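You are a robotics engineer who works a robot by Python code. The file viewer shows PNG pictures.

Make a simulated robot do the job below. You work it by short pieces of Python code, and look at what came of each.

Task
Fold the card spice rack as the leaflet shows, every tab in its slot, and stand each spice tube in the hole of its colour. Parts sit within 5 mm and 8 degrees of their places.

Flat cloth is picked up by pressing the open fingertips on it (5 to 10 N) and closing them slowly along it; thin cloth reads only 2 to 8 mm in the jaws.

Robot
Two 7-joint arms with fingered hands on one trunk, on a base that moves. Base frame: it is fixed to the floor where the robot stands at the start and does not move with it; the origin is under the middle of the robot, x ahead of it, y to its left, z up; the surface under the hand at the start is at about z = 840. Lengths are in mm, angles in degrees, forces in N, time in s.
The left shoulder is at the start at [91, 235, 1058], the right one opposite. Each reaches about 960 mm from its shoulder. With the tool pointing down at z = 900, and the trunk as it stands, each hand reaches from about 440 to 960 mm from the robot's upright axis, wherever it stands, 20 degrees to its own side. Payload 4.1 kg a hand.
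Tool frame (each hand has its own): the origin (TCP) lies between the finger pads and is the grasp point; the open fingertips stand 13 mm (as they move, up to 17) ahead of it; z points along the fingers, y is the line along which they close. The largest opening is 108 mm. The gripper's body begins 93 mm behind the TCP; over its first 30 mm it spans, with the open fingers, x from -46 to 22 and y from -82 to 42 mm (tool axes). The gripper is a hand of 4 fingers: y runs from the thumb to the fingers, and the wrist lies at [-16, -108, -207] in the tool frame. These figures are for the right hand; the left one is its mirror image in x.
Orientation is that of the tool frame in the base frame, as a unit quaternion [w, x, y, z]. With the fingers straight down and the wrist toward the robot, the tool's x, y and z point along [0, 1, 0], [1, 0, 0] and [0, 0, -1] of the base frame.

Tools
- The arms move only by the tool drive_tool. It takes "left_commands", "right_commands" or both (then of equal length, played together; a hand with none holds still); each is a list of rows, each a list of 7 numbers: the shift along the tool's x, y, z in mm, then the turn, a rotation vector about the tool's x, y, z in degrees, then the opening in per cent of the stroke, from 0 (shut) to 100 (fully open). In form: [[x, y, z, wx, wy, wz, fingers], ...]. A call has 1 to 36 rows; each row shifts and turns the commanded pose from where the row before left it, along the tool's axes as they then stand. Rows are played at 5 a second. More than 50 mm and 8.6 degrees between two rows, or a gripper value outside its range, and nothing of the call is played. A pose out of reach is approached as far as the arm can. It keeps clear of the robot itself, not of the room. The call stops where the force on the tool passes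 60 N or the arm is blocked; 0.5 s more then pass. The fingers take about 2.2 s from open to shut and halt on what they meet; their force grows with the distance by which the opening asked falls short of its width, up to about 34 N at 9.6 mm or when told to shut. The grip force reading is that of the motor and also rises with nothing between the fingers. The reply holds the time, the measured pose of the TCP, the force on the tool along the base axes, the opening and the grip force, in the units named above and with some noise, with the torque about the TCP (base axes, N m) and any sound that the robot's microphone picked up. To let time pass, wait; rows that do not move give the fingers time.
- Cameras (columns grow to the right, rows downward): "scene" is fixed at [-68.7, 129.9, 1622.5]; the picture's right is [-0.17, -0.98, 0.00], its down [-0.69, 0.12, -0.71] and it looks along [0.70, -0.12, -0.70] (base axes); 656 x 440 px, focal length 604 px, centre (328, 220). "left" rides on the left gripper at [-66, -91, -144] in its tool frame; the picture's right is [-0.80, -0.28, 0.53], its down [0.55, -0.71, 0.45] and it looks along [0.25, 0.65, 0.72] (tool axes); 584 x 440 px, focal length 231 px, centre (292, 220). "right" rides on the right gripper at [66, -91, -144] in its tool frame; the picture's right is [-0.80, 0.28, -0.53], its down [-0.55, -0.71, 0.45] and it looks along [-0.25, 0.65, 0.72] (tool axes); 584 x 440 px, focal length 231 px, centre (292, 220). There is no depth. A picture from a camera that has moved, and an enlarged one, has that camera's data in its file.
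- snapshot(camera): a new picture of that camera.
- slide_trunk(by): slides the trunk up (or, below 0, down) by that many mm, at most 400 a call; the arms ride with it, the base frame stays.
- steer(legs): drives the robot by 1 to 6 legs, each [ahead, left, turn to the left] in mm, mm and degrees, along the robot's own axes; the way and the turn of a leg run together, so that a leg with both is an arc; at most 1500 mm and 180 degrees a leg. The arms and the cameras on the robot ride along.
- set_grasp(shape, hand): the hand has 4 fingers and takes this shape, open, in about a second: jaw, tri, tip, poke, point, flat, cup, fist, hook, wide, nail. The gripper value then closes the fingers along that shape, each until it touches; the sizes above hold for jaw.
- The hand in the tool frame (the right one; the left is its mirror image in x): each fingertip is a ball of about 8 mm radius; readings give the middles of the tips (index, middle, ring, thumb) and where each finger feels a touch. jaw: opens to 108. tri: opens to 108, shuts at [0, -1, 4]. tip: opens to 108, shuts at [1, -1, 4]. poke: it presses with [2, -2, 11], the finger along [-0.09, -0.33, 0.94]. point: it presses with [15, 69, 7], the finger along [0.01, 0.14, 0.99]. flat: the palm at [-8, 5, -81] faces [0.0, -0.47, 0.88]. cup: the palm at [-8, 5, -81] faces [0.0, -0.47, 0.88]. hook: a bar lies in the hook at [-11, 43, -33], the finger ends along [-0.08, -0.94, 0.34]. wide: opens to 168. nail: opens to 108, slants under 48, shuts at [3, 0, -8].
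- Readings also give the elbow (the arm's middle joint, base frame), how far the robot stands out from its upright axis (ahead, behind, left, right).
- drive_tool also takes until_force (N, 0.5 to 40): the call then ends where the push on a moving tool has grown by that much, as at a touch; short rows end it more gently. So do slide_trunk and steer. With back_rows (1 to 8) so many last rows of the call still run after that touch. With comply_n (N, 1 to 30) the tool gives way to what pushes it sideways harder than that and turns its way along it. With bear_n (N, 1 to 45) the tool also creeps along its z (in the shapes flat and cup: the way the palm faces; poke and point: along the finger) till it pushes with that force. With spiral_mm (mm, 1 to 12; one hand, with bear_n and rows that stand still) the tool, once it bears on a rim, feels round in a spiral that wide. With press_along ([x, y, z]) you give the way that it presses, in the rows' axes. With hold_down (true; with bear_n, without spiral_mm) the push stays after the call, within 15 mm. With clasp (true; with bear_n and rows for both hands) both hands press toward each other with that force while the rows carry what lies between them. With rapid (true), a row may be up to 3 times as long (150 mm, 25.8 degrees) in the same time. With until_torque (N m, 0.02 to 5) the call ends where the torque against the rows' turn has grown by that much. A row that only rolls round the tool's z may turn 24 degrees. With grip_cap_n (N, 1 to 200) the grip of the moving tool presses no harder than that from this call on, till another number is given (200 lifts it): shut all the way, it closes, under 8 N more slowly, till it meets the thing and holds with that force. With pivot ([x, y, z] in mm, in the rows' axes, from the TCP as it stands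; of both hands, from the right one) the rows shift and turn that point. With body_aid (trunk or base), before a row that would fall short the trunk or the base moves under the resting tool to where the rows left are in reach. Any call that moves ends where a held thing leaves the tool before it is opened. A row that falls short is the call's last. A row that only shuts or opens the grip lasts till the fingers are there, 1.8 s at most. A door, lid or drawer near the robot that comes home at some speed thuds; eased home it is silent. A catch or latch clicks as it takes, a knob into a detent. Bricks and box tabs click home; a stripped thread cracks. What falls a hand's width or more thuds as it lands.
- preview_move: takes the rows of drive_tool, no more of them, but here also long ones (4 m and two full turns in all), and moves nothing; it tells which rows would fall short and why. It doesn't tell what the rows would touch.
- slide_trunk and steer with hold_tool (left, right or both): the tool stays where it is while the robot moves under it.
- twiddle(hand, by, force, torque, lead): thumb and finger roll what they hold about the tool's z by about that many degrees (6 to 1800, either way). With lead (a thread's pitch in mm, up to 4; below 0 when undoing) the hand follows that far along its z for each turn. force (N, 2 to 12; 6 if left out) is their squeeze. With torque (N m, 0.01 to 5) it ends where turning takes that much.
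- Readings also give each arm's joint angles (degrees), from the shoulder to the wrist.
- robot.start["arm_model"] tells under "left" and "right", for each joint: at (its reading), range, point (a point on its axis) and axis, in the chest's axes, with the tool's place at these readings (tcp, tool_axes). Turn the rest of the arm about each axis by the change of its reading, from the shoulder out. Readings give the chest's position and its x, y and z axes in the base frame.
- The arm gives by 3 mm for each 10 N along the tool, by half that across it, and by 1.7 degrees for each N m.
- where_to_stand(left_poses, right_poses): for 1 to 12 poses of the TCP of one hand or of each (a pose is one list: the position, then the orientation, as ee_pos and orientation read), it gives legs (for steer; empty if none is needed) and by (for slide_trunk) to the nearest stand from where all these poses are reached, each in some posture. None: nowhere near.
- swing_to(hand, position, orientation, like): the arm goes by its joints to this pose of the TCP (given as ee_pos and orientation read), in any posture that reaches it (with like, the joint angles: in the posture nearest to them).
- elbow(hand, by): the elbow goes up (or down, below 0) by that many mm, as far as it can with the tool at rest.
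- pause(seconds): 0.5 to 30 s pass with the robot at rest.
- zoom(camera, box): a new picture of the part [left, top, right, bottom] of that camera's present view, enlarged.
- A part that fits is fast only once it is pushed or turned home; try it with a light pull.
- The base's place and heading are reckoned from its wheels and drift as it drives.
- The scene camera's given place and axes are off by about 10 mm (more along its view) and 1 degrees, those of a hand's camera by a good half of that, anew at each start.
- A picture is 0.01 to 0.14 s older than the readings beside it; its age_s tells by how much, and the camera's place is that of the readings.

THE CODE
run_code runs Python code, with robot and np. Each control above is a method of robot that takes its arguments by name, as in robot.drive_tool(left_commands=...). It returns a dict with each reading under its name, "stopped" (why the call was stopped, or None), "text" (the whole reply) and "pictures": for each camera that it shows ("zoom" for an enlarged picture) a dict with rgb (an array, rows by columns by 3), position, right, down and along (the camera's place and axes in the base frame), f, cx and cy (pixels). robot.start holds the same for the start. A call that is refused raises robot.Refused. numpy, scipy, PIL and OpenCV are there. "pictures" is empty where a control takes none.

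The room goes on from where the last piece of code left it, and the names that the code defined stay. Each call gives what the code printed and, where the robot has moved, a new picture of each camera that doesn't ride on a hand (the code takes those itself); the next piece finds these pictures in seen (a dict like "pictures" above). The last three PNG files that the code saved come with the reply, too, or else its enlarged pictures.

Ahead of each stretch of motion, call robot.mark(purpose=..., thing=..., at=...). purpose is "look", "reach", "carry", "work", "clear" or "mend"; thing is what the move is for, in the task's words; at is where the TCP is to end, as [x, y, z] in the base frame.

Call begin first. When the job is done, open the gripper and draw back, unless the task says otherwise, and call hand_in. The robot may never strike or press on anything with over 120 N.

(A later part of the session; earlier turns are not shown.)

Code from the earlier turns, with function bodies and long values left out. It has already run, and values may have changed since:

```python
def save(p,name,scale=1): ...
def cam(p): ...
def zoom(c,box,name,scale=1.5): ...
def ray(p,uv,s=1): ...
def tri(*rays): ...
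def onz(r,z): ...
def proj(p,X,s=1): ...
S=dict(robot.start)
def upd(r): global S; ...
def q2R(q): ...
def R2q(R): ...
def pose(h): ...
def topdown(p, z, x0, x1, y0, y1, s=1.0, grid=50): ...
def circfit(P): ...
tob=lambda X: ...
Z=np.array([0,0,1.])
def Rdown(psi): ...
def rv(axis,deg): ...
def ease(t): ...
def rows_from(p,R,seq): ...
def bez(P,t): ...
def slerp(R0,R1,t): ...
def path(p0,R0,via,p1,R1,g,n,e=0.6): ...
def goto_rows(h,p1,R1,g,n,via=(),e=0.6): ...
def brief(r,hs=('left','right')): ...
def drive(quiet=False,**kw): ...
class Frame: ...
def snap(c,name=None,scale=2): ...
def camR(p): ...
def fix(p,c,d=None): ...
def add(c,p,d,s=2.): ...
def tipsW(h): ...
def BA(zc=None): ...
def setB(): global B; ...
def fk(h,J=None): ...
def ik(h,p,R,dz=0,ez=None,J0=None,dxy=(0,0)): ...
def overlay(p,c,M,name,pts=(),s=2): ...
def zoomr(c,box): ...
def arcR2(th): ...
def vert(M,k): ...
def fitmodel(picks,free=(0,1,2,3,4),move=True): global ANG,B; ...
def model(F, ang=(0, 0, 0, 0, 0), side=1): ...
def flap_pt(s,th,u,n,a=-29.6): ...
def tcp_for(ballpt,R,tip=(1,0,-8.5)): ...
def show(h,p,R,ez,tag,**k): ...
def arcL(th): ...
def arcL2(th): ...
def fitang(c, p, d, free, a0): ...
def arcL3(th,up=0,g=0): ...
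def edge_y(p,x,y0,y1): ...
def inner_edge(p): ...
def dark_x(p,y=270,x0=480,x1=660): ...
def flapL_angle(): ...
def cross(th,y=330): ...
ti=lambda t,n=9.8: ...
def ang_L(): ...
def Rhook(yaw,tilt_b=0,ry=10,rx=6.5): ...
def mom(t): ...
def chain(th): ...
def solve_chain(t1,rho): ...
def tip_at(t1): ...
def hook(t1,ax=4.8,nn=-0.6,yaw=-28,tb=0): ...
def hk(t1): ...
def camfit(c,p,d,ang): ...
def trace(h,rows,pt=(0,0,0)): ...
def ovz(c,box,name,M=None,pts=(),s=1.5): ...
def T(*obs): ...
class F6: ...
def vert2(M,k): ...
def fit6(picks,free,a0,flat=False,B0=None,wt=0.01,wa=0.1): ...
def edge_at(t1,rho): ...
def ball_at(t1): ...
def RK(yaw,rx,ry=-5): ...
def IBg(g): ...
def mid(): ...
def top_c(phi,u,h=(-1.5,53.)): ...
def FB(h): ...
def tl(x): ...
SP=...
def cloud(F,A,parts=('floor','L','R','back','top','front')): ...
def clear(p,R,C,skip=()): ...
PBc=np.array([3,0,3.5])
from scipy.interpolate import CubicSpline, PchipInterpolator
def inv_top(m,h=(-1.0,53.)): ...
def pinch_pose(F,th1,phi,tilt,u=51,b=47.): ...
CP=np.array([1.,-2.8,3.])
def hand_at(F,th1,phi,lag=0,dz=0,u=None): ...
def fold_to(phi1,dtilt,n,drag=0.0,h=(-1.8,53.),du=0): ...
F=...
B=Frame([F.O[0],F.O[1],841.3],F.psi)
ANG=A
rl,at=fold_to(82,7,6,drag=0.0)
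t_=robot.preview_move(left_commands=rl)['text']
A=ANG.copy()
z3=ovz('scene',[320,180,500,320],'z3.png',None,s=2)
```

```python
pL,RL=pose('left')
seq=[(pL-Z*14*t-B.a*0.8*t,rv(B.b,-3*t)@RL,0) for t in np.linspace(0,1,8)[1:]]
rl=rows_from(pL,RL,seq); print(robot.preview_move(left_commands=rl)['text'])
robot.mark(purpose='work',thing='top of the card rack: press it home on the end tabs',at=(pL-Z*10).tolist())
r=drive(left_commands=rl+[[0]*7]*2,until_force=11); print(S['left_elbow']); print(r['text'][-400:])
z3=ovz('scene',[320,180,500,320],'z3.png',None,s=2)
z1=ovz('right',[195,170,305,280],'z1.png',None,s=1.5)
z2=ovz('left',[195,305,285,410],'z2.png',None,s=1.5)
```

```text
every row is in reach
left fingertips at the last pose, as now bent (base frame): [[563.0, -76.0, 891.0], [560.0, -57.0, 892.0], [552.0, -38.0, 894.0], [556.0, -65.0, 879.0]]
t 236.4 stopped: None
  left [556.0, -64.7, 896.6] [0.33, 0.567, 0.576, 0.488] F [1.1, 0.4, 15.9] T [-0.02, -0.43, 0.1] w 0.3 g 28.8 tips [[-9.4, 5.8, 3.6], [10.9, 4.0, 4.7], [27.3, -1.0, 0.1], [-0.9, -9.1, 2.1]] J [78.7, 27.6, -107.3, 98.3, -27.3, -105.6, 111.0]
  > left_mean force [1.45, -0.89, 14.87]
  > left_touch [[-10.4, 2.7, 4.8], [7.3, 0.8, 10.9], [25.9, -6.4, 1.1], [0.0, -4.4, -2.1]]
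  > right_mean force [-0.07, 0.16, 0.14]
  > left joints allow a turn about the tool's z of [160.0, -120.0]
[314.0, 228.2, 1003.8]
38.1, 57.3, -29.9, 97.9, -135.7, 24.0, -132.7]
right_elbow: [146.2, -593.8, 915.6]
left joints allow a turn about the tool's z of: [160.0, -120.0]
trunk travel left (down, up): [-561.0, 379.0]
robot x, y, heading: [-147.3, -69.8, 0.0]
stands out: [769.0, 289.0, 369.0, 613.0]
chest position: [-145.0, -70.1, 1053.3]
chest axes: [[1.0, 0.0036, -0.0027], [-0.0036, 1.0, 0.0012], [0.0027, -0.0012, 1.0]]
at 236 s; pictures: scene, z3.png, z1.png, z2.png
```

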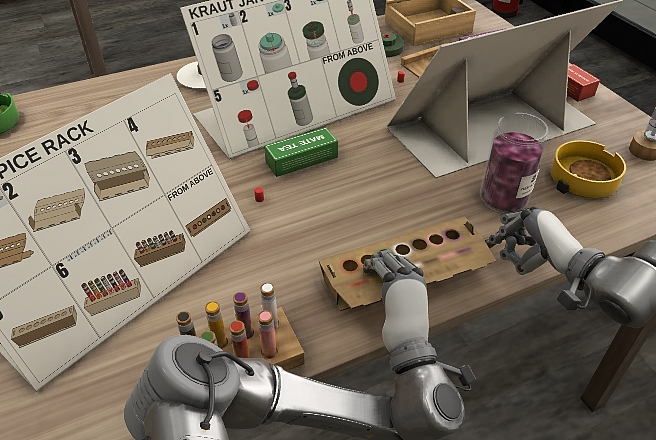

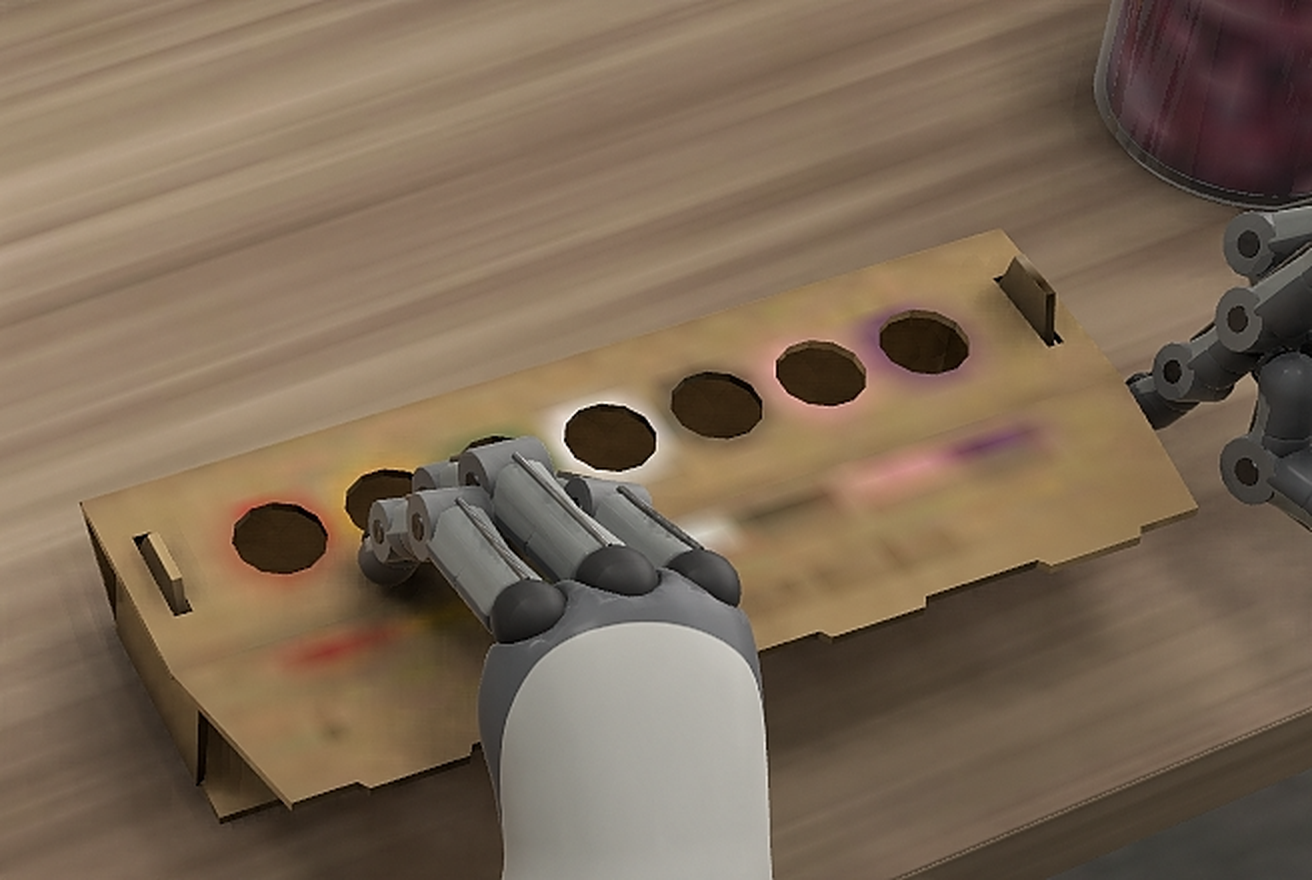

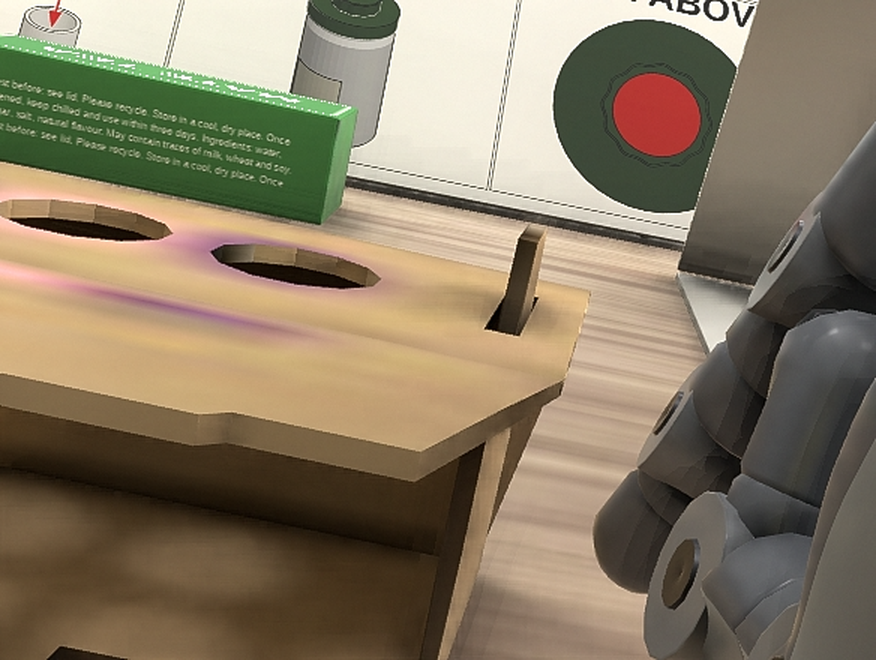

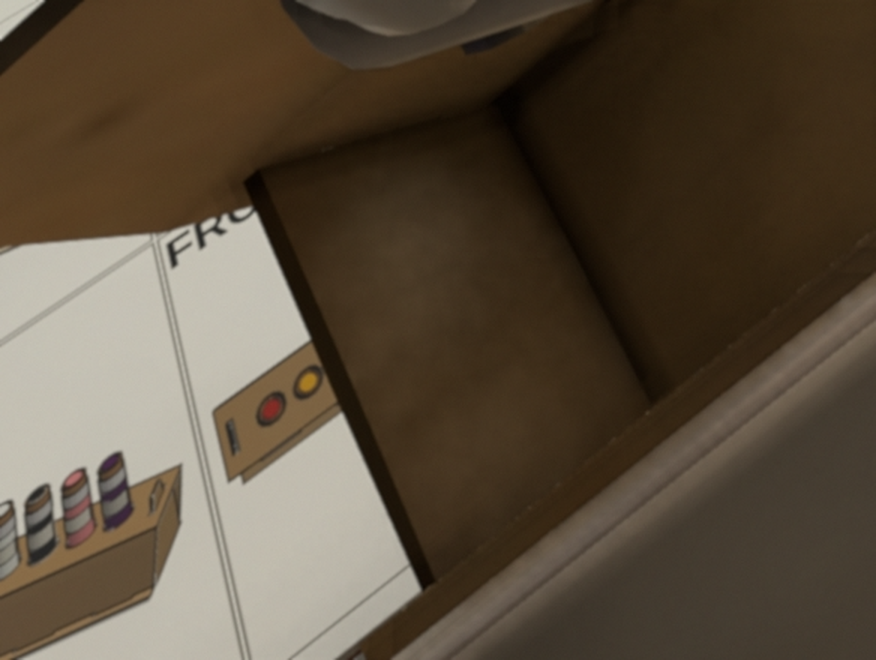

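```python
print(r['text'])
F,A=fit6([('scene',z3,{'FL':(221,822),'oH6':(924,342),'oH5':(821,373),'oH4':(716,405),'oH3':(610,437),'oH0':(280,538),'oFEl':(291,803),'oFEr':(1198,509),'oBTl':(81,503),'oBTr':(1001,229)})],(2,3,4),[90,90,90,89,0],flat=True,wa=0.05)
```

```text
time_s: 236.4
left_ee_pos: [556.0, -64.7, 896.6]
left_orientation: [0.33, 0.567, 0.576, 0.488]
left_ft_force: [1.1, 0.4, 15.9]
left_mean force: [1.45, -0.89, 14.87]
left_wrist_torque: [-0.02, -0.43, 0.1]
left_width: 0.3
left_grip_force: 28.8
left_shape: jaw
left_fingertips: [[-9.4, 5.8, 3.6], [10.9, 4.0, 4.7], [27.3, -1.0, 0.1], [-0.9, -9.1, 2.1]]
left_touch: [[-10.4, 2.7, 4.8], [7.3, 0.8, 10.9], [25.9, -6.4, 1.1], [0.0, -4.4, -2.1]]
left_joint angles: [78.7, 27.6, -107.3, 98.3, -27.3, -105.6, 111.0]
left_elbow: [314.0, 228.2, 1003.8]
right_ee_pos: [592.8, -261.8, 876.1]
right_orientation: [0.047, 0.58, 0.711, 0.394]
right_ft_force: [0.4, -0.7, 0.6]
right_mean force: [-0.07, 0.16, 0.14]
right_wrist_torque: [0.02, -0.01, 0.02]
right_width: 0.0
right_grip_force: 0.0
right_shape: poke
right_fingertips: [[3.1, -1.0, 2.9], [-9.1, -3.6, -50.9], [-27.1, -8.2, -60.3], [5.4, -4.3, -43.6]]
right_joint angles: [38.1, 57.3, -29.9, 97.9, -135.7, 24.0, -132.7]
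right_elbow: [146.2, -593.8, 915.6]
left joints allow a turn about the tool's z of: [160.0, -120.0]
trunk travel left (down, up): [-561.0, 379.0]
robot x, y, heading: [-147.3, -69.8, 0.0]
stands out: [769.0, 289.0, 369.0, 613.0]
chest position: [-145.0, -70.1, 1053.3]
chest axes: [[1.0, 0.0036, -0.0027], [-0.0036, 1.0, 0.0012], [0.0027, -0.0012, 1.0]]
O [ 610.8 -101.   841.3] psi,pitch,roll [12.2  0.  -0. ] ang [90.  90.  89.7 90.1 -2.9] res [ 0.1 -0.   0.2 -0.   0.2  0.1  0.3 -0.   0.2  0.1  0.1 -0.1 -0.   0.1 -0.1 -0.1 -0.3 -0.2 -0.6  0.2]
at 236 s; pictures: none, as the robot has not moved
```

```python
B=Frame([610.8,-101.0,841.3],12.2); ANG=np.array([90,90,89.8,90.1,-3.])
def handdist(pl_,Rl_,p,R):
    return min((np.linalg.norm(pl_+Rl_@(np.array(c,float)*[-1,1,1])-(p+R@np.array(c2,float)))-r1-r2,k1,k2) for k1,(c,r1) in SP.items() for k2,(c2,r2) in SP.items())
Rp=rv(B.a,15)@rv(B.b,-22)@Rdown(B.psi+12)
p0,R0=pose('right'); q0=B.l(p0+R0@PBc); print(q0)
W=np.array([q0,q0+[0,-4,18],[-50,-146,86],[-47,-95,98],[-45,-35,84],[-45,-20,67.5]])
n=15; sp=PchipInterpolator([0,2.2,5.5,9,12.5,15],W); C=cloud(B,ANG); pL,RL=pose('left')
sr=[]
for i in range(1,n+1):
    R=slerp(R0,Rp,ease(np.clip((i-3)/11,0,1))); sr.append((B.w(*sp(i))-R@PBc,R,100)); print(sp(i),clear(sr[-1][0],R,C),handdist(pL,RL,sr[-1][0],R))
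rr=rows_from(p0,R0,sr); print(robot.preview_move(right_commands=rr)['text'])
Rf=rv(B.b,-50)@Rdown(B.psi-15)
for q in([-95,12,64],[-70,12,21]):
    pf=B.w(*q)-Rf@(PBc*[-1,1,1]); print(handdist(pf,Rf,sr[-1][0],Rp))
```

```text
[ -49.8 -149.3   33.6]
[ -49.8 -152.    41.3] ball:11 table ball:34 (np.float64(131.91482476990592), 'cam', 'cam')
[ -49.8 -153.3   49.8] ball:9 table ball:43 (np.float64(138.20187045746377), 'cam', 'cam')
[ -49.8 -152.8   60.1] ball:9 table ball:53 (np.float64(144.61073584743434), 'cam', 'cam')
[ -49.9 -150.8   72.2] ball:15 table ball:65 (np.float64(152.3317977700869), 'cam', 'cam')
[ -50.  -147.8   82.6] ball:21 table ball:76 (np.float64(159.8479103638494), 'cam', 'cam')
[ -49.9 -142.7   88.6] ball:22 table ball:82 (np.float64(160.10729105576948), 'ik', 'tip')
[ -49.1 -129.8   93.3] ball:21 table ball:86 (np.float64(147.51920800545395), 'ik', 'tip')
[ -47.9 -112.4   96.7] ball:26 table ball:90 (np.float64(130.72613169257835), 'ik', 'tip')
[-47. -95.  98.] ball:35 table ball:91 (np.float64(114.22667776625593), 'ik', 'tip')
[-46.3 -76.8  96.3] ball:34 table ball:89 (np.float64(97.05413714117655), 'ik', 'tip')
[-45.5 -57.1  92. ] ball:29 table ball:85 (np.float64(78.61679512627298), 'ik', 'tip')
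[-45.1 -40.5  86.6] ball:24 table ball:80 (np.float64(63.75355746494603), 'ik', 'tip')
[-45.  -30.8  81.3] ball:19 table ball:74 (np.float64(53.920241997075905), 'ik', 'tmc')
[-45.  -23.7  74.9] ball:12 table ball:68 (np.float64(46.64830377999884), 'ik', 'tmc')
[-45.  -20.   67.5] ball:5 table ball:60 (np.float64(43.406422074286695), 'ik', 'tmc')
every row is in reach
right fingertips at the last pose, as now bent (base frame): [[571.0, -132.0, 909.0], [557.0, -161.0, 954.0], [557.0, -181.0, 957.0], [553.0, -145.0, 950.0]]
(np.float64(-3.7410969664743874), 'back', 'cam')
(np.float64(7.501325804367681), 'ik', 'tmc')
at 236 s; pictures: scene
```

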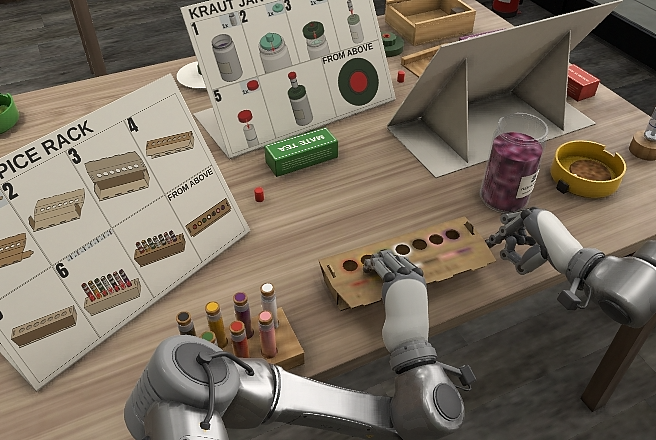

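```python
for roll,tilt,yaw in[(15,22,28),(20,22,25),(20,15,25),(22,25,18)]:
    Rp=rv(B.a,roll)@rv(B.b,-tilt)@Rdown(B.psi+yaw); pp=B.w(-46,-17,63)-Rp@PBc
    o=[]
    for bl,yl in((22,-15),(32,-20)):
        Rf=rv(B.b,-50)@Rdown(B.psi+yl)
        o.append([(round(handdist(B.w(a_,bl,z_)-Rf@(PBc*[-1,1,1]),Rf,pp,Rp)[0]),) for a_,z_ in[(-95,75),(-92,40),(-70,21)]])
    print(roll,tilt,yaw,o,clear(pp,Rp,C,('ball',)),robot.preview_move(right_commands=rows_from(p0,R0,[(p0+Z*60,R0,100),(pp,Rp,100)]))['text'].split('\n')[0])
    show('right',pp,Rp,950,'')
```

```text
15 22 28 [[(15,), (30,), (26,)], [(24,), (37,), (32,)]] tip:16 table tip:73 every row is in reach
 right J [  56.2   46.3  -36.9   92.1 -116.4   46.8 -168.6] err 0.0 elbow [ 240.2 -517.4  950. ] wrist [ 436.7 -266.2 1043.9]
20 22 25 [[(18,), (32,), (27,)], [(27,), (40,), (32,)]] tip:15 table tip:72 every row is in reach
 right J [  55.5   47.6  -38.1   92.4 -115.9   42.9 -162.3] err 0.0 elbow [ 234.6 -525.1  950. ] wrist [ 435.  -273.7 1034.3]
20 15 25 [[(26,), (37,), (27,)], [(35,), (43,), (32,)]] tip:19 table tip:75 every row is in reach
 right J [  56.8   45.1  -36.2   87.1 -108.3   49.8 -169.2] err 0.0 elbow [ 245.1 -510.2  950. ] wrist [ 456.8 -275.5 1051.8]
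22 25 18 [[(7,), (23,), (23,)], [(17,), (30,), (30,)]] tip:13 table tip:70 every row is in reach
 right J [  54.8   48.5  -38.5   96.9 -127.    42.8 -144.9] err 0.0 elbow [ 230.1 -531.   950. ] wrist [ 418.6 -266.5 1023.7]
at 236 s; pictures: scene
```

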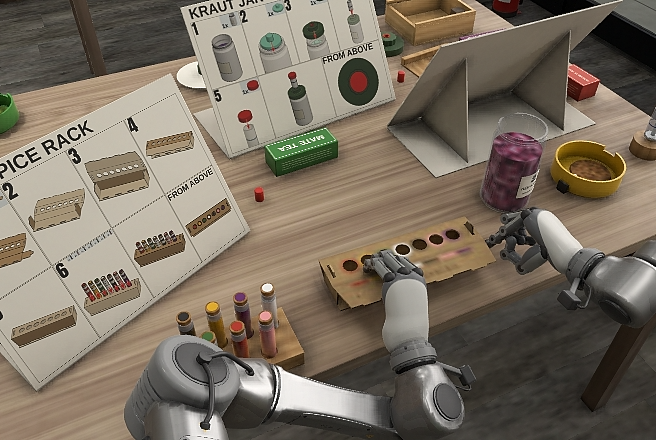

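```python
Rp=rv(B.a,20)@rv(B.b,-20)@Rdown(B.psi+22)
W=np.array([q0,q0+[0,-4,18],[-50,-146,84],[-47,-95,94],[-46,-33,81],[-46,-16.5,65.5]])
sp=PchipInterpolator([0,2.2,5.5,9,12.5,15],W)
sr=[]
for i in range(1,n+1):
    R=slerp(R0,Rp,ease(np.clip((i-3)/11,0,1))); sr.append((B.w(*sp(i))-R@PBc,R,100))
print([clear(p,R,C).split()[0] for p,R,g in sr])
robot.mark(purpose='reach',thing='top of the card rack, to hold it down',at=(sr[-1][0]-Z*4).tolist())
r=drive(right_commands=rows_from(p0,R0,sr))
p0,R0=pose('right'); dn=(R0.T@(-Z)).tolist()
robot.mark(purpose='work',thing='top of the card rack: hold it down',at=(sr[-1][0]-Z*4).tolist())
r=drive(right_commands=[[0]*6+[100]]*5,bear_n=16,hold_down=True,press_along=dn)
print([B.l(t) for t in tipsW('right')],[B.l(t) for t in tipsW('left')])
z3=ovz('scene',[320,180,500,320],'z3.png',None,s=2)
pr=snap('right'); overlay(pr,'right',model(B,ANG,-1),'r.png')
```

```text
['ball:11', 'ball:9', 'ball:9', 'ball:14', 'ball:20', 'ball:20', 'ball:18', 'ball:22', 'ball:31', 'ball:30', 'ball:26', 'ball:21', 'ball:16', 'ball:10', 'ball:3']
t 240.6 stopped: None
  right [571.2, -131.5, 909.8] [0.021, 0.482, 0.842, 0.242] F [-1.0, -0.2, -0.6] T [0.03, 0.01, 0.01] w 0.0 g 0.1 tips [[3.1, -1.0, 2.9], [-9.1, -3.6, -50.9], [-27.1, -8.2, -60.3], [5.4, -4.3, -43.6]] J [63.1, 53.1, -49.4, 93.2, -114.1, 38.6, -151.4]
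  > left_touch [[-8.7, 3.2, 5.0], [2.2, 2.3, 12.0], [26.1, -4.8, 2.4], [-0.2, -4.4, -0.6]]
  > right joints allow a turn about the tool's z of [360.0, -10.0]
t 242.1 stopped: None
  right [570.3, -132.4, 902.2] [0.023, 0.48, 0.841, 0.248] F [-1.6, -0.2, 16.4] T [0.01, -0.09, -0.03] w 0.0 g 0.1 tips [[2.0, -0.2, 2.9], [-9.1, -3.6, -50.9], [-27.1, -8.2, -60.3], [5.4, -4.3, -43.6]] J [62.1, 53.0, -49.6, 93.2, -115.0, 37.1, -151.5]
  > left_mean force [2.17, -0.67, 12.83]
  > left_touch [[-10.0, 3.2, 5.0], [5.8, 1.0, 10.5], [26.3, -5.3, 1.7], [0.1, -4.8, -0.2]]
  > right_mean force [-1.71, -1.11, 11.23]
  > right_still pressing with 16
  > right_touch [[-2.8, 2.7, 10.0], None, None, None]
  > right joints allow a turn about the tool's z of [350.0, -10.0]
[array([-46.1, -19.4,  58.7]), array([-64.2, -48. , 102.1]), array([-65.1, -68.6, 104.7]), array([-67.3, -32.5,  98.3])] [array([-40.9,  36.9,  59.6]), array([-39.9,  55.1,  60.6]), array([-44.4,  74. ,  58.6]), array([-46.9,  47.8,  45.6])]
at 242 s; pictures: scene, z3.png, r.png
```

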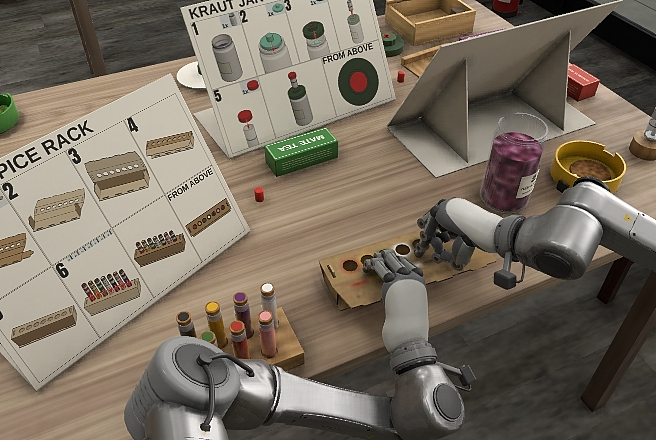

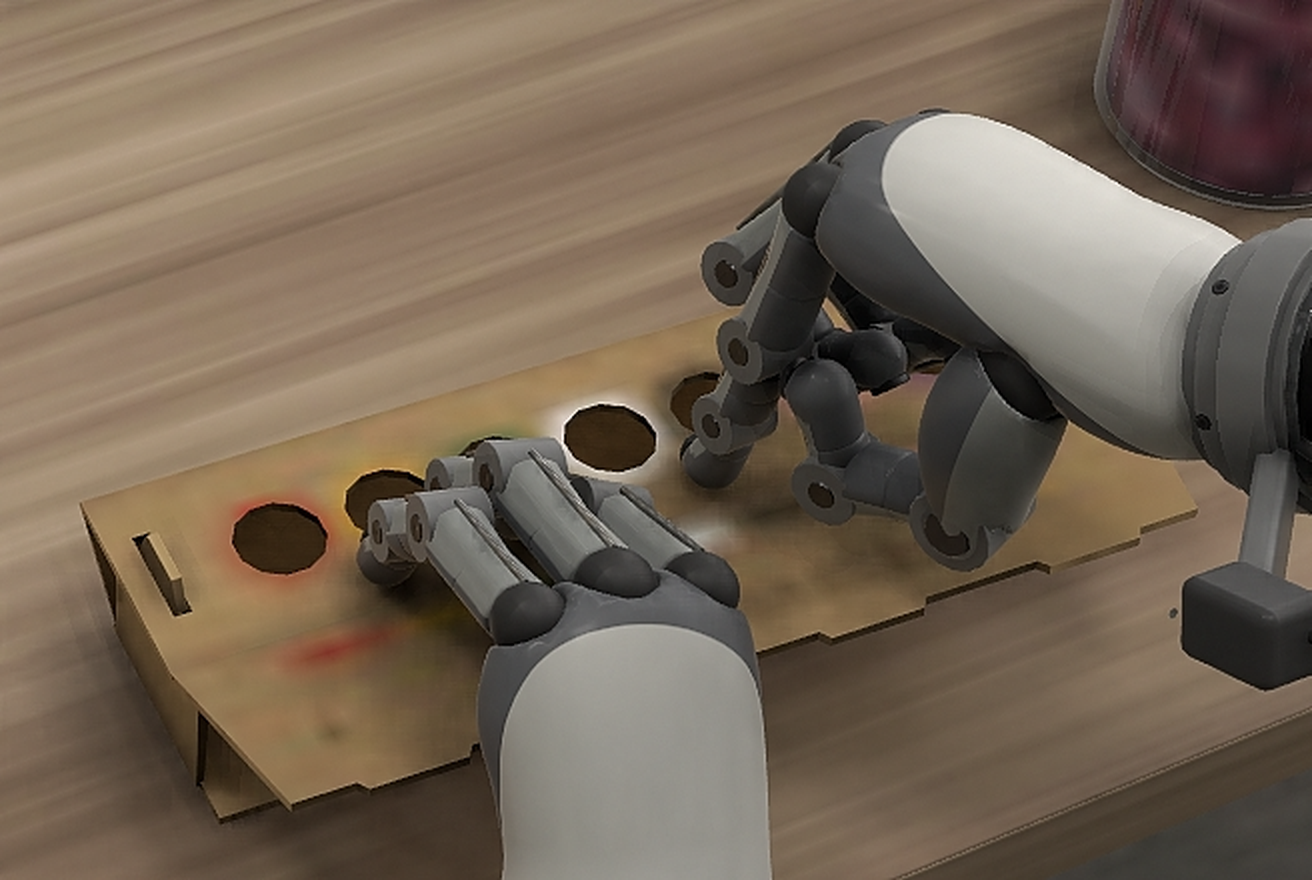

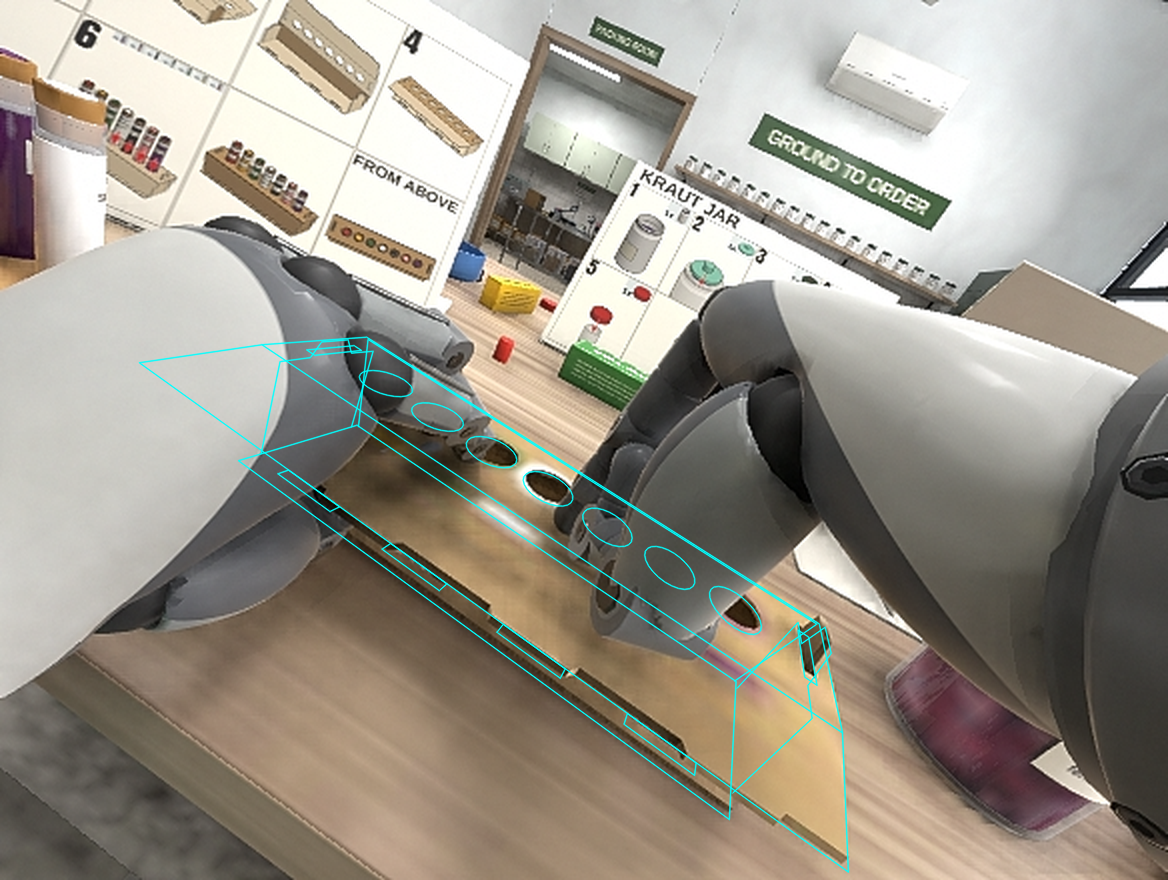

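```python
pL,RL=pose('left'); m0=B.l(pL); print(m0)
Rf=rv(B.b,-47)@Rdown(B.psi-20); PBl=PBc*[-1,1,1]
pe=B.l(B.w(-128,31,80)-Rf@PBl)
W=np.array([m0,m0+[0,0,4],m0+[-0.5,0,5.5],m0+[-2,0,5.5],m0+[-40,0,5],m0+[-80,-2,6],[-136,38,70],pe]); sp=PchipInterpolator([0,1,2,3,6,9,12,15],W)
sl=[(B.w(*sp(i)),slerp(RL,Rf,ease(np.clip((i-8)/7,0,1))),16) for i in range(1,16)]
rl=rows_from(pL,RL,sl); pR,RR=pose('right')
print(trace('left',rl,[0,-17,2.5])[:,:3].T); print([round(handdist(p,R,pR,RR)[0]) for p,R,g in sl]); print(robot.preview_move(left_commands=rl)['text'])
robot.mark(purpose='clear',thing='top of the card rack',at=sl[-1][0].tolist())
r=drive(left_commands=rl,until_force=25) if False else drive(left_commands=rl)
r=upd(robot.set_grasp(shape='poke',hand='left')); brief(r)
print([B.l(t) for t in tipsW('left')],S['left_elbow'])
z3=ovz('scene',[320,180,500,320],'z3.png',model(B,ANG,-1),s=2)
pl=snap('left'); overlay(pl,'left',model(B,ANG,-1),'l.png')
```

```text
[-46.1  47.   54.9]
[[ -48.8  -49.3  -50.8  -58.8  -73.7  -88.8 -103.7 -118.9 -129.2 -135.1 -140.  -142.7 -143.4 -142.3 -138.9]
 [  50.1   50.1   50.1   50.1   50.1   50.1   49.8   49.1   48.2   46.7   44.5   42.8   41.6   40.6   39.6]
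 [  42.2   43.7   43.7   43.6   43.3   43.2   43.3   43.7   44.3   46.4   50.4   54.9   59.6   64.6   69.7]]
[45, 45, 46, 47, 50, 54, 47, 41, 38, 33, 25, 19, 16, 15, 17]
every row is in reach
left fingertips at the last pose, as now bent (base frame): [[487.0, -106.0, 919.0], [486.0, -87.0, 922.0], [480.0, -71.0, 926.0], [474.0, -95.0, 911.0]]
t 246.3 stopped: None
  left [478.1, -98.3, 919.8] [0.183, 0.696, 0.603, 0.344] F [-0.6, -0.4, -0.6] T [-0.02, 0.0, -0.01] w 17.6 g 0.1 tips [[-8.6, 16.6, 3.6], [10.3, 15.9, 3.4], [28.1, 17.6, 0.2], [0.2, -17.6, 2.9]] J [65.1, 25.2, -76.2, 118.2, -13.9, -103.5, 73.8]
  > right_still pressing with 16
  > right_touch [[-2.2, 3.4, 10.7], None, None, None]
  > left joints allow a turn about the tool's z of [220.0, -60.0]
t 247.9 stopped: None
  left [477.9, -98.3, 919.8] [0.183, 0.696, 0.603, 0.344] F [-0.1, 0.9, 0.7] T [0.01, 0.01, 0.0] w 0.3 g 0.1 tips [[-1.7, 5.7, 4.3], [10.2, -4.0, -45.0], [26.6, -8.0, -54.3], [-7.3, 0.9, -41.5]] J [65.1, 25.2, -76.2, 118.2, -14.0, -103.5, 73.8]
  right [569.9, -131.7, 901.7] [0.022, 0.481, 0.841, 0.247] F [-4.8, -1.8, 13.9] T [0.05, -0.11, -0.03] w 0.0 g 0.0 tips [[1.8, 3.0, 4.5], [-9.1, -3.6, -50.9], [-27.1, -8.2, -60.3], [5.4, -4.3, -43.6]] J [62.0, 53.0, -49.6, 93.3, -115.1, 37.2, -151.4]
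  > right_still pressing with 16
  > right_touch [[-2.0, 5.6, 10.7], None, None, None]
[array([-122.9,   27.2,   78.9]), array([-161.8,   41.3,  109.8]), array([-167.2,   58. ,  117.8]), array([-160.3,   23.2,  106.1])] [287.8, 233.6, 926.9]
at 248 s; pictures: scene, z3.png, l.png
```

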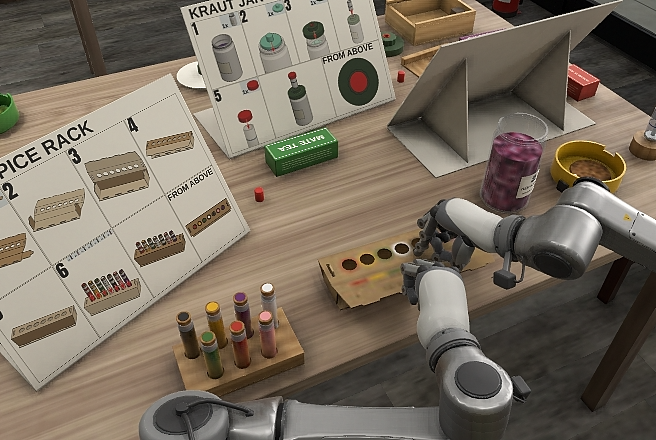

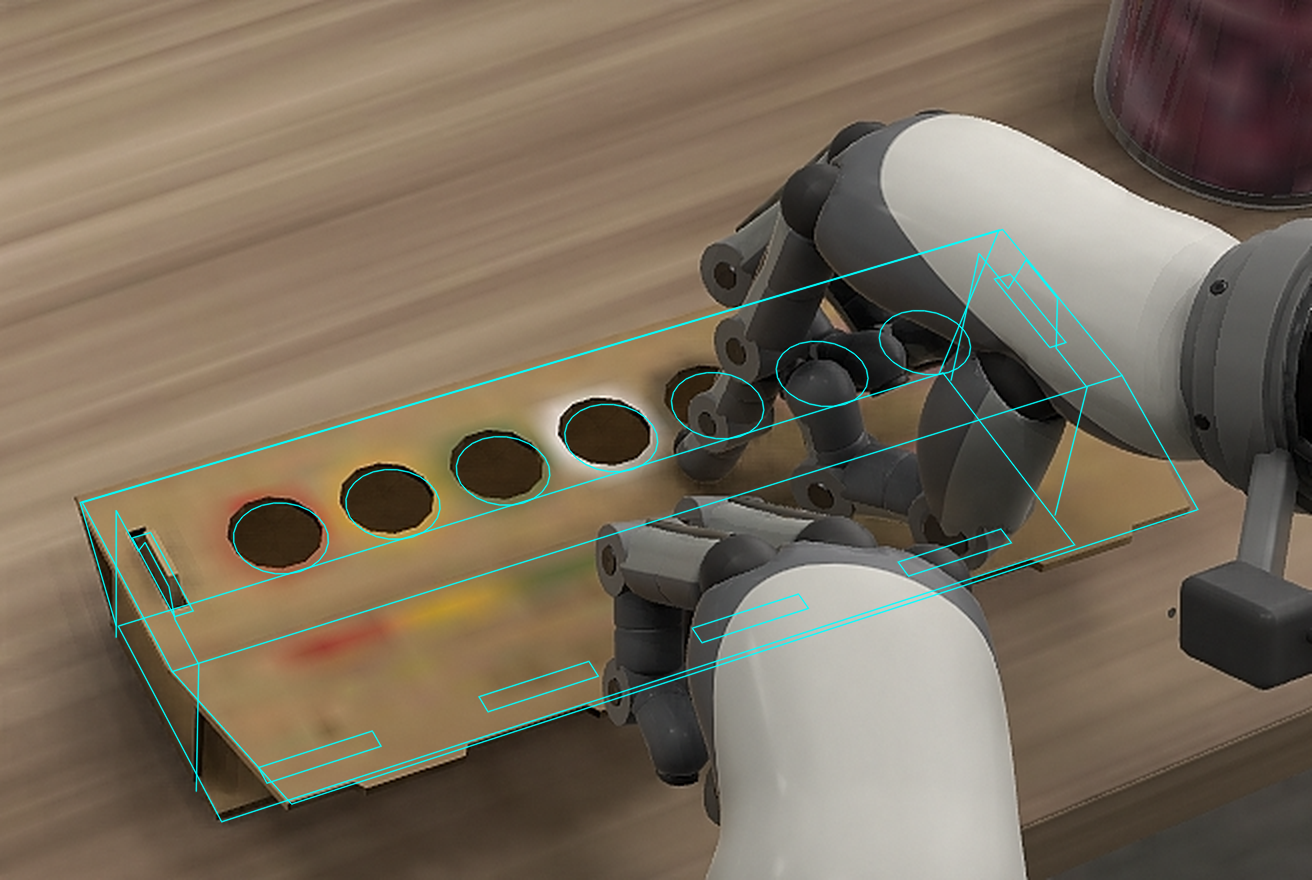

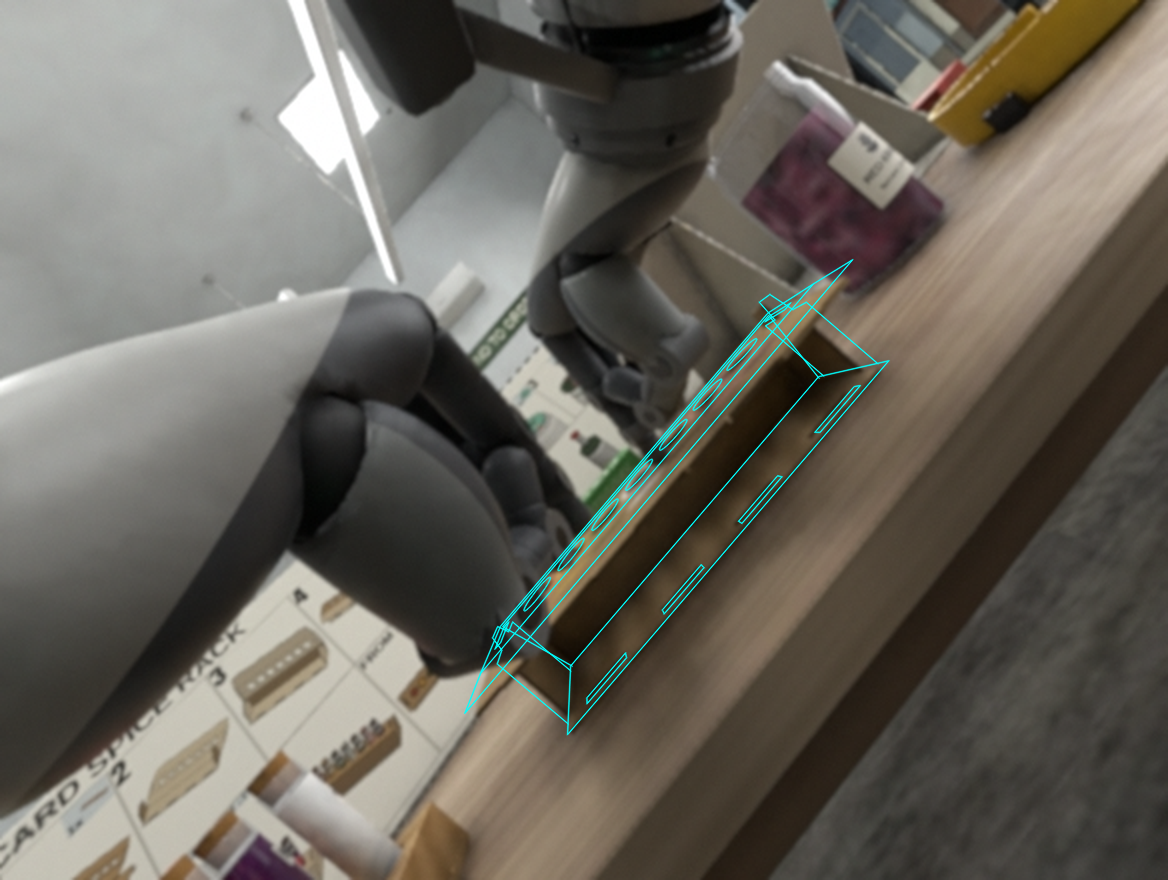

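```python
F,A=fit6([('scene',z3,{'FL':(219,816),'oH0':(275,533),'oH1':(387,498),'oH2':(497,465),'oH3':(604,431),'oBTl':(76,498),'oFEl':(287,803)})],(4,),[90,90,89.8,90.1,0],flat=True,wa=0.05)
B=Frame([F.O[0],F.O[1],841.3],F.psi); ANG=A
robot.mark(purpose='reach',thing='front of the card rack (elbow up, clear of the tubes)',at=pose('left')[0].tolist())
r=upd(robot.elbow(hand='left',by=120)); print(r['left_elbow'],r['left_joint angles'])
def front_c(th,u): t=np.radians(th); return np.array([-59.9,53.])+u*np.array([-np.cos(t),-np.sin(t)])+9.3*np.array([-np.sin(t),np.cos(t)])
pL,RL=pose('left'); q0=B.l(pL+RL@PBl); print(q0); Rf2=rv(B.b,-52)@Rdown(B.psi-20)
seq=[(B.w(*q)-RL@PBl,RL,100) for q in([q0[0]+5,31,q0[2]-1],[-112,31,75],[-104,31,69.5],[-102,31,63])]
n=11
for i in range(1,n+1):
    t=i/n; t=0.25*ease(t)+0.75*t; c=front_c(70*t,42-9.5*t); R=slerp(RL,Rf2,t); seq.append((B.w(c[0],31,c[1])-R@PBl,R,100))
rl=rows_from(pL,RL,seq); print(trace('left',rl,PBl)[:,:3].T); pR,RR=pose('right'); print([round(handdist(p,R,pR,RR)[0]) for p,R,g in seq]); print(robot.preview_move(left_commands=rl)['text'])
```

```text
O [613.3 -99.8 841.3] psi,pitch,roll [12.5 -0.  -0. ] ang [90.  90.  89.8 90.1 -0.9] res [-0.4  0.1  0.2 -0.1  0.1  0.1 -0.  -0.2  0.2  0.  -0.3  0.   0.2  0. ]
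[317.1, 240.2, 1041.8] [81.9, 30.5, -93.6, 121.1, -0.9, -105.3, 95.2]
[-129.7   28.2   75. ]
[[-124.7 -112.  -104.  -102.  -101.9 -101.4 -100.5  -99.   -96.9  -94.4  -91.6  -88.5  -85.4  -82.4  -79.8]
 [  31.    31.    31.    31.    31.    31.    31.    31.    31.    31.    31.    31.    31.    31.    31. ]
 [  74.    75.    69.5   63.    58.5   54.4   49.9   45.5   41.3   37.3   33.9   31.    28.7   26.9   25.6]]
[18, 19, 22, 24, 25, 27, 29, 31, 34, 37, 40, 39, 37, 36, 35]
every row is in reach
left fingertips at the last pose, as now bent (base frame): [[530.0, -85.0, 867.0], [486.0, -81.0, 900.0], [476.0, -66.0, 908.0], [491.0, -96.0, 892.0]]
at 249 s; pictures: scene
```

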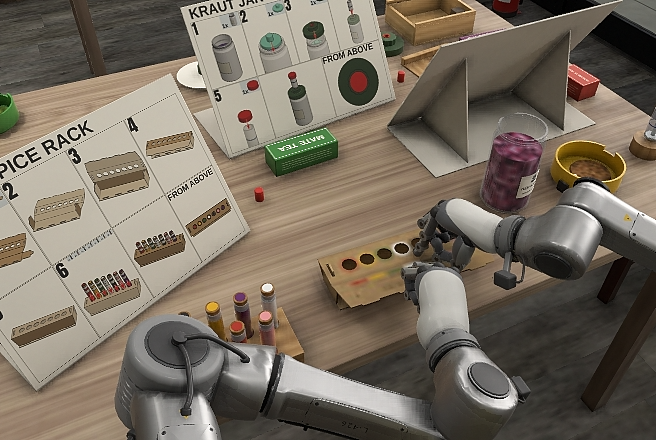

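```python
seq=[(B.w(*q)-RL@PBl,RL,100) for q in([q0[0]+6,30,q0[2]-0.5],[-110,31,74],[-101.5,31,69],[-99.5,31,63])]
for i in range(1,n+1):
    t=i/n; t=0.25*ease(t)+0.75*t; c=front_c(70*t,39.5-7*t); R=slerp(RL,Rf2,t); seq.append((B.w(c[0],31,c[1])-R@PBl,R,100))
rl=rows_from(pL,RL,seq)
robot.mark(purpose='work',thing='front of the card rack: fold it down',at=seq[-1][0].tolist())
r=drive(left_commands=rl+[[0]*6+[100]]*2)
print([B.l(t) for t in tipsW('left')],S['left_elbow'],FB('left'),FB('right'),B.l(tipsW('right')[0]))
A=ANG.copy(); A[4]=68
z3=ovz('scene',[320,180,500,320],'z3.png',model(B,A,-1),s=2)
pl=snap('left'); overlay(pl,'left',model(B,A,-1),'l.png')
pr=snap('right'); overlay(pr,'right',model(B,A,-1),'r.png')
```

```text
t 252.8 stopped: None
  left [525.0, -84.5, 869.3] [0.21, 0.674, 0.594, 0.385] F [-3.4, -1.7, 1.8] T [0.0, -0.01, -0.01] w 0.3 g 0.0 tips [[-3.5, -1.2, 2.5], [10.4, -4.0, -49.9], [27.2, -8.3, -60.1], [-5.8, -4.3, -43.9]] J [78.1, 30.0, -99.8, 109.9, -11.4, -98.5, 99.7]
  > left_mean force [-3.06, -0.22, 2.64]
  > left_touch [[-4.9, 3.7, 12.7], None, None, None]
  > right_mean force [-1.93, -1.07, 15.47]
  > right_still pressing with 16
  > right_touch [[-2.0, 5.1, 9.7], None, None, None]
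  > left joints allow a turn about the tool's z of [120.0, -70.0]
[array([-82.4,  31.2,  24.6]), array([-122.4,   45. ,   58.5]), array([-129.5,   62.3,   66.2]), array([-121.2,   29.9,   50.3])] [313.2, 244.9, 1008.1] [-3.   0.4  2.6] [-2.1 -0.6 15.5] [-44.6 -17.3  58.8]
at 253 s; pictures: scene, z3.png, l.png, r.png
```

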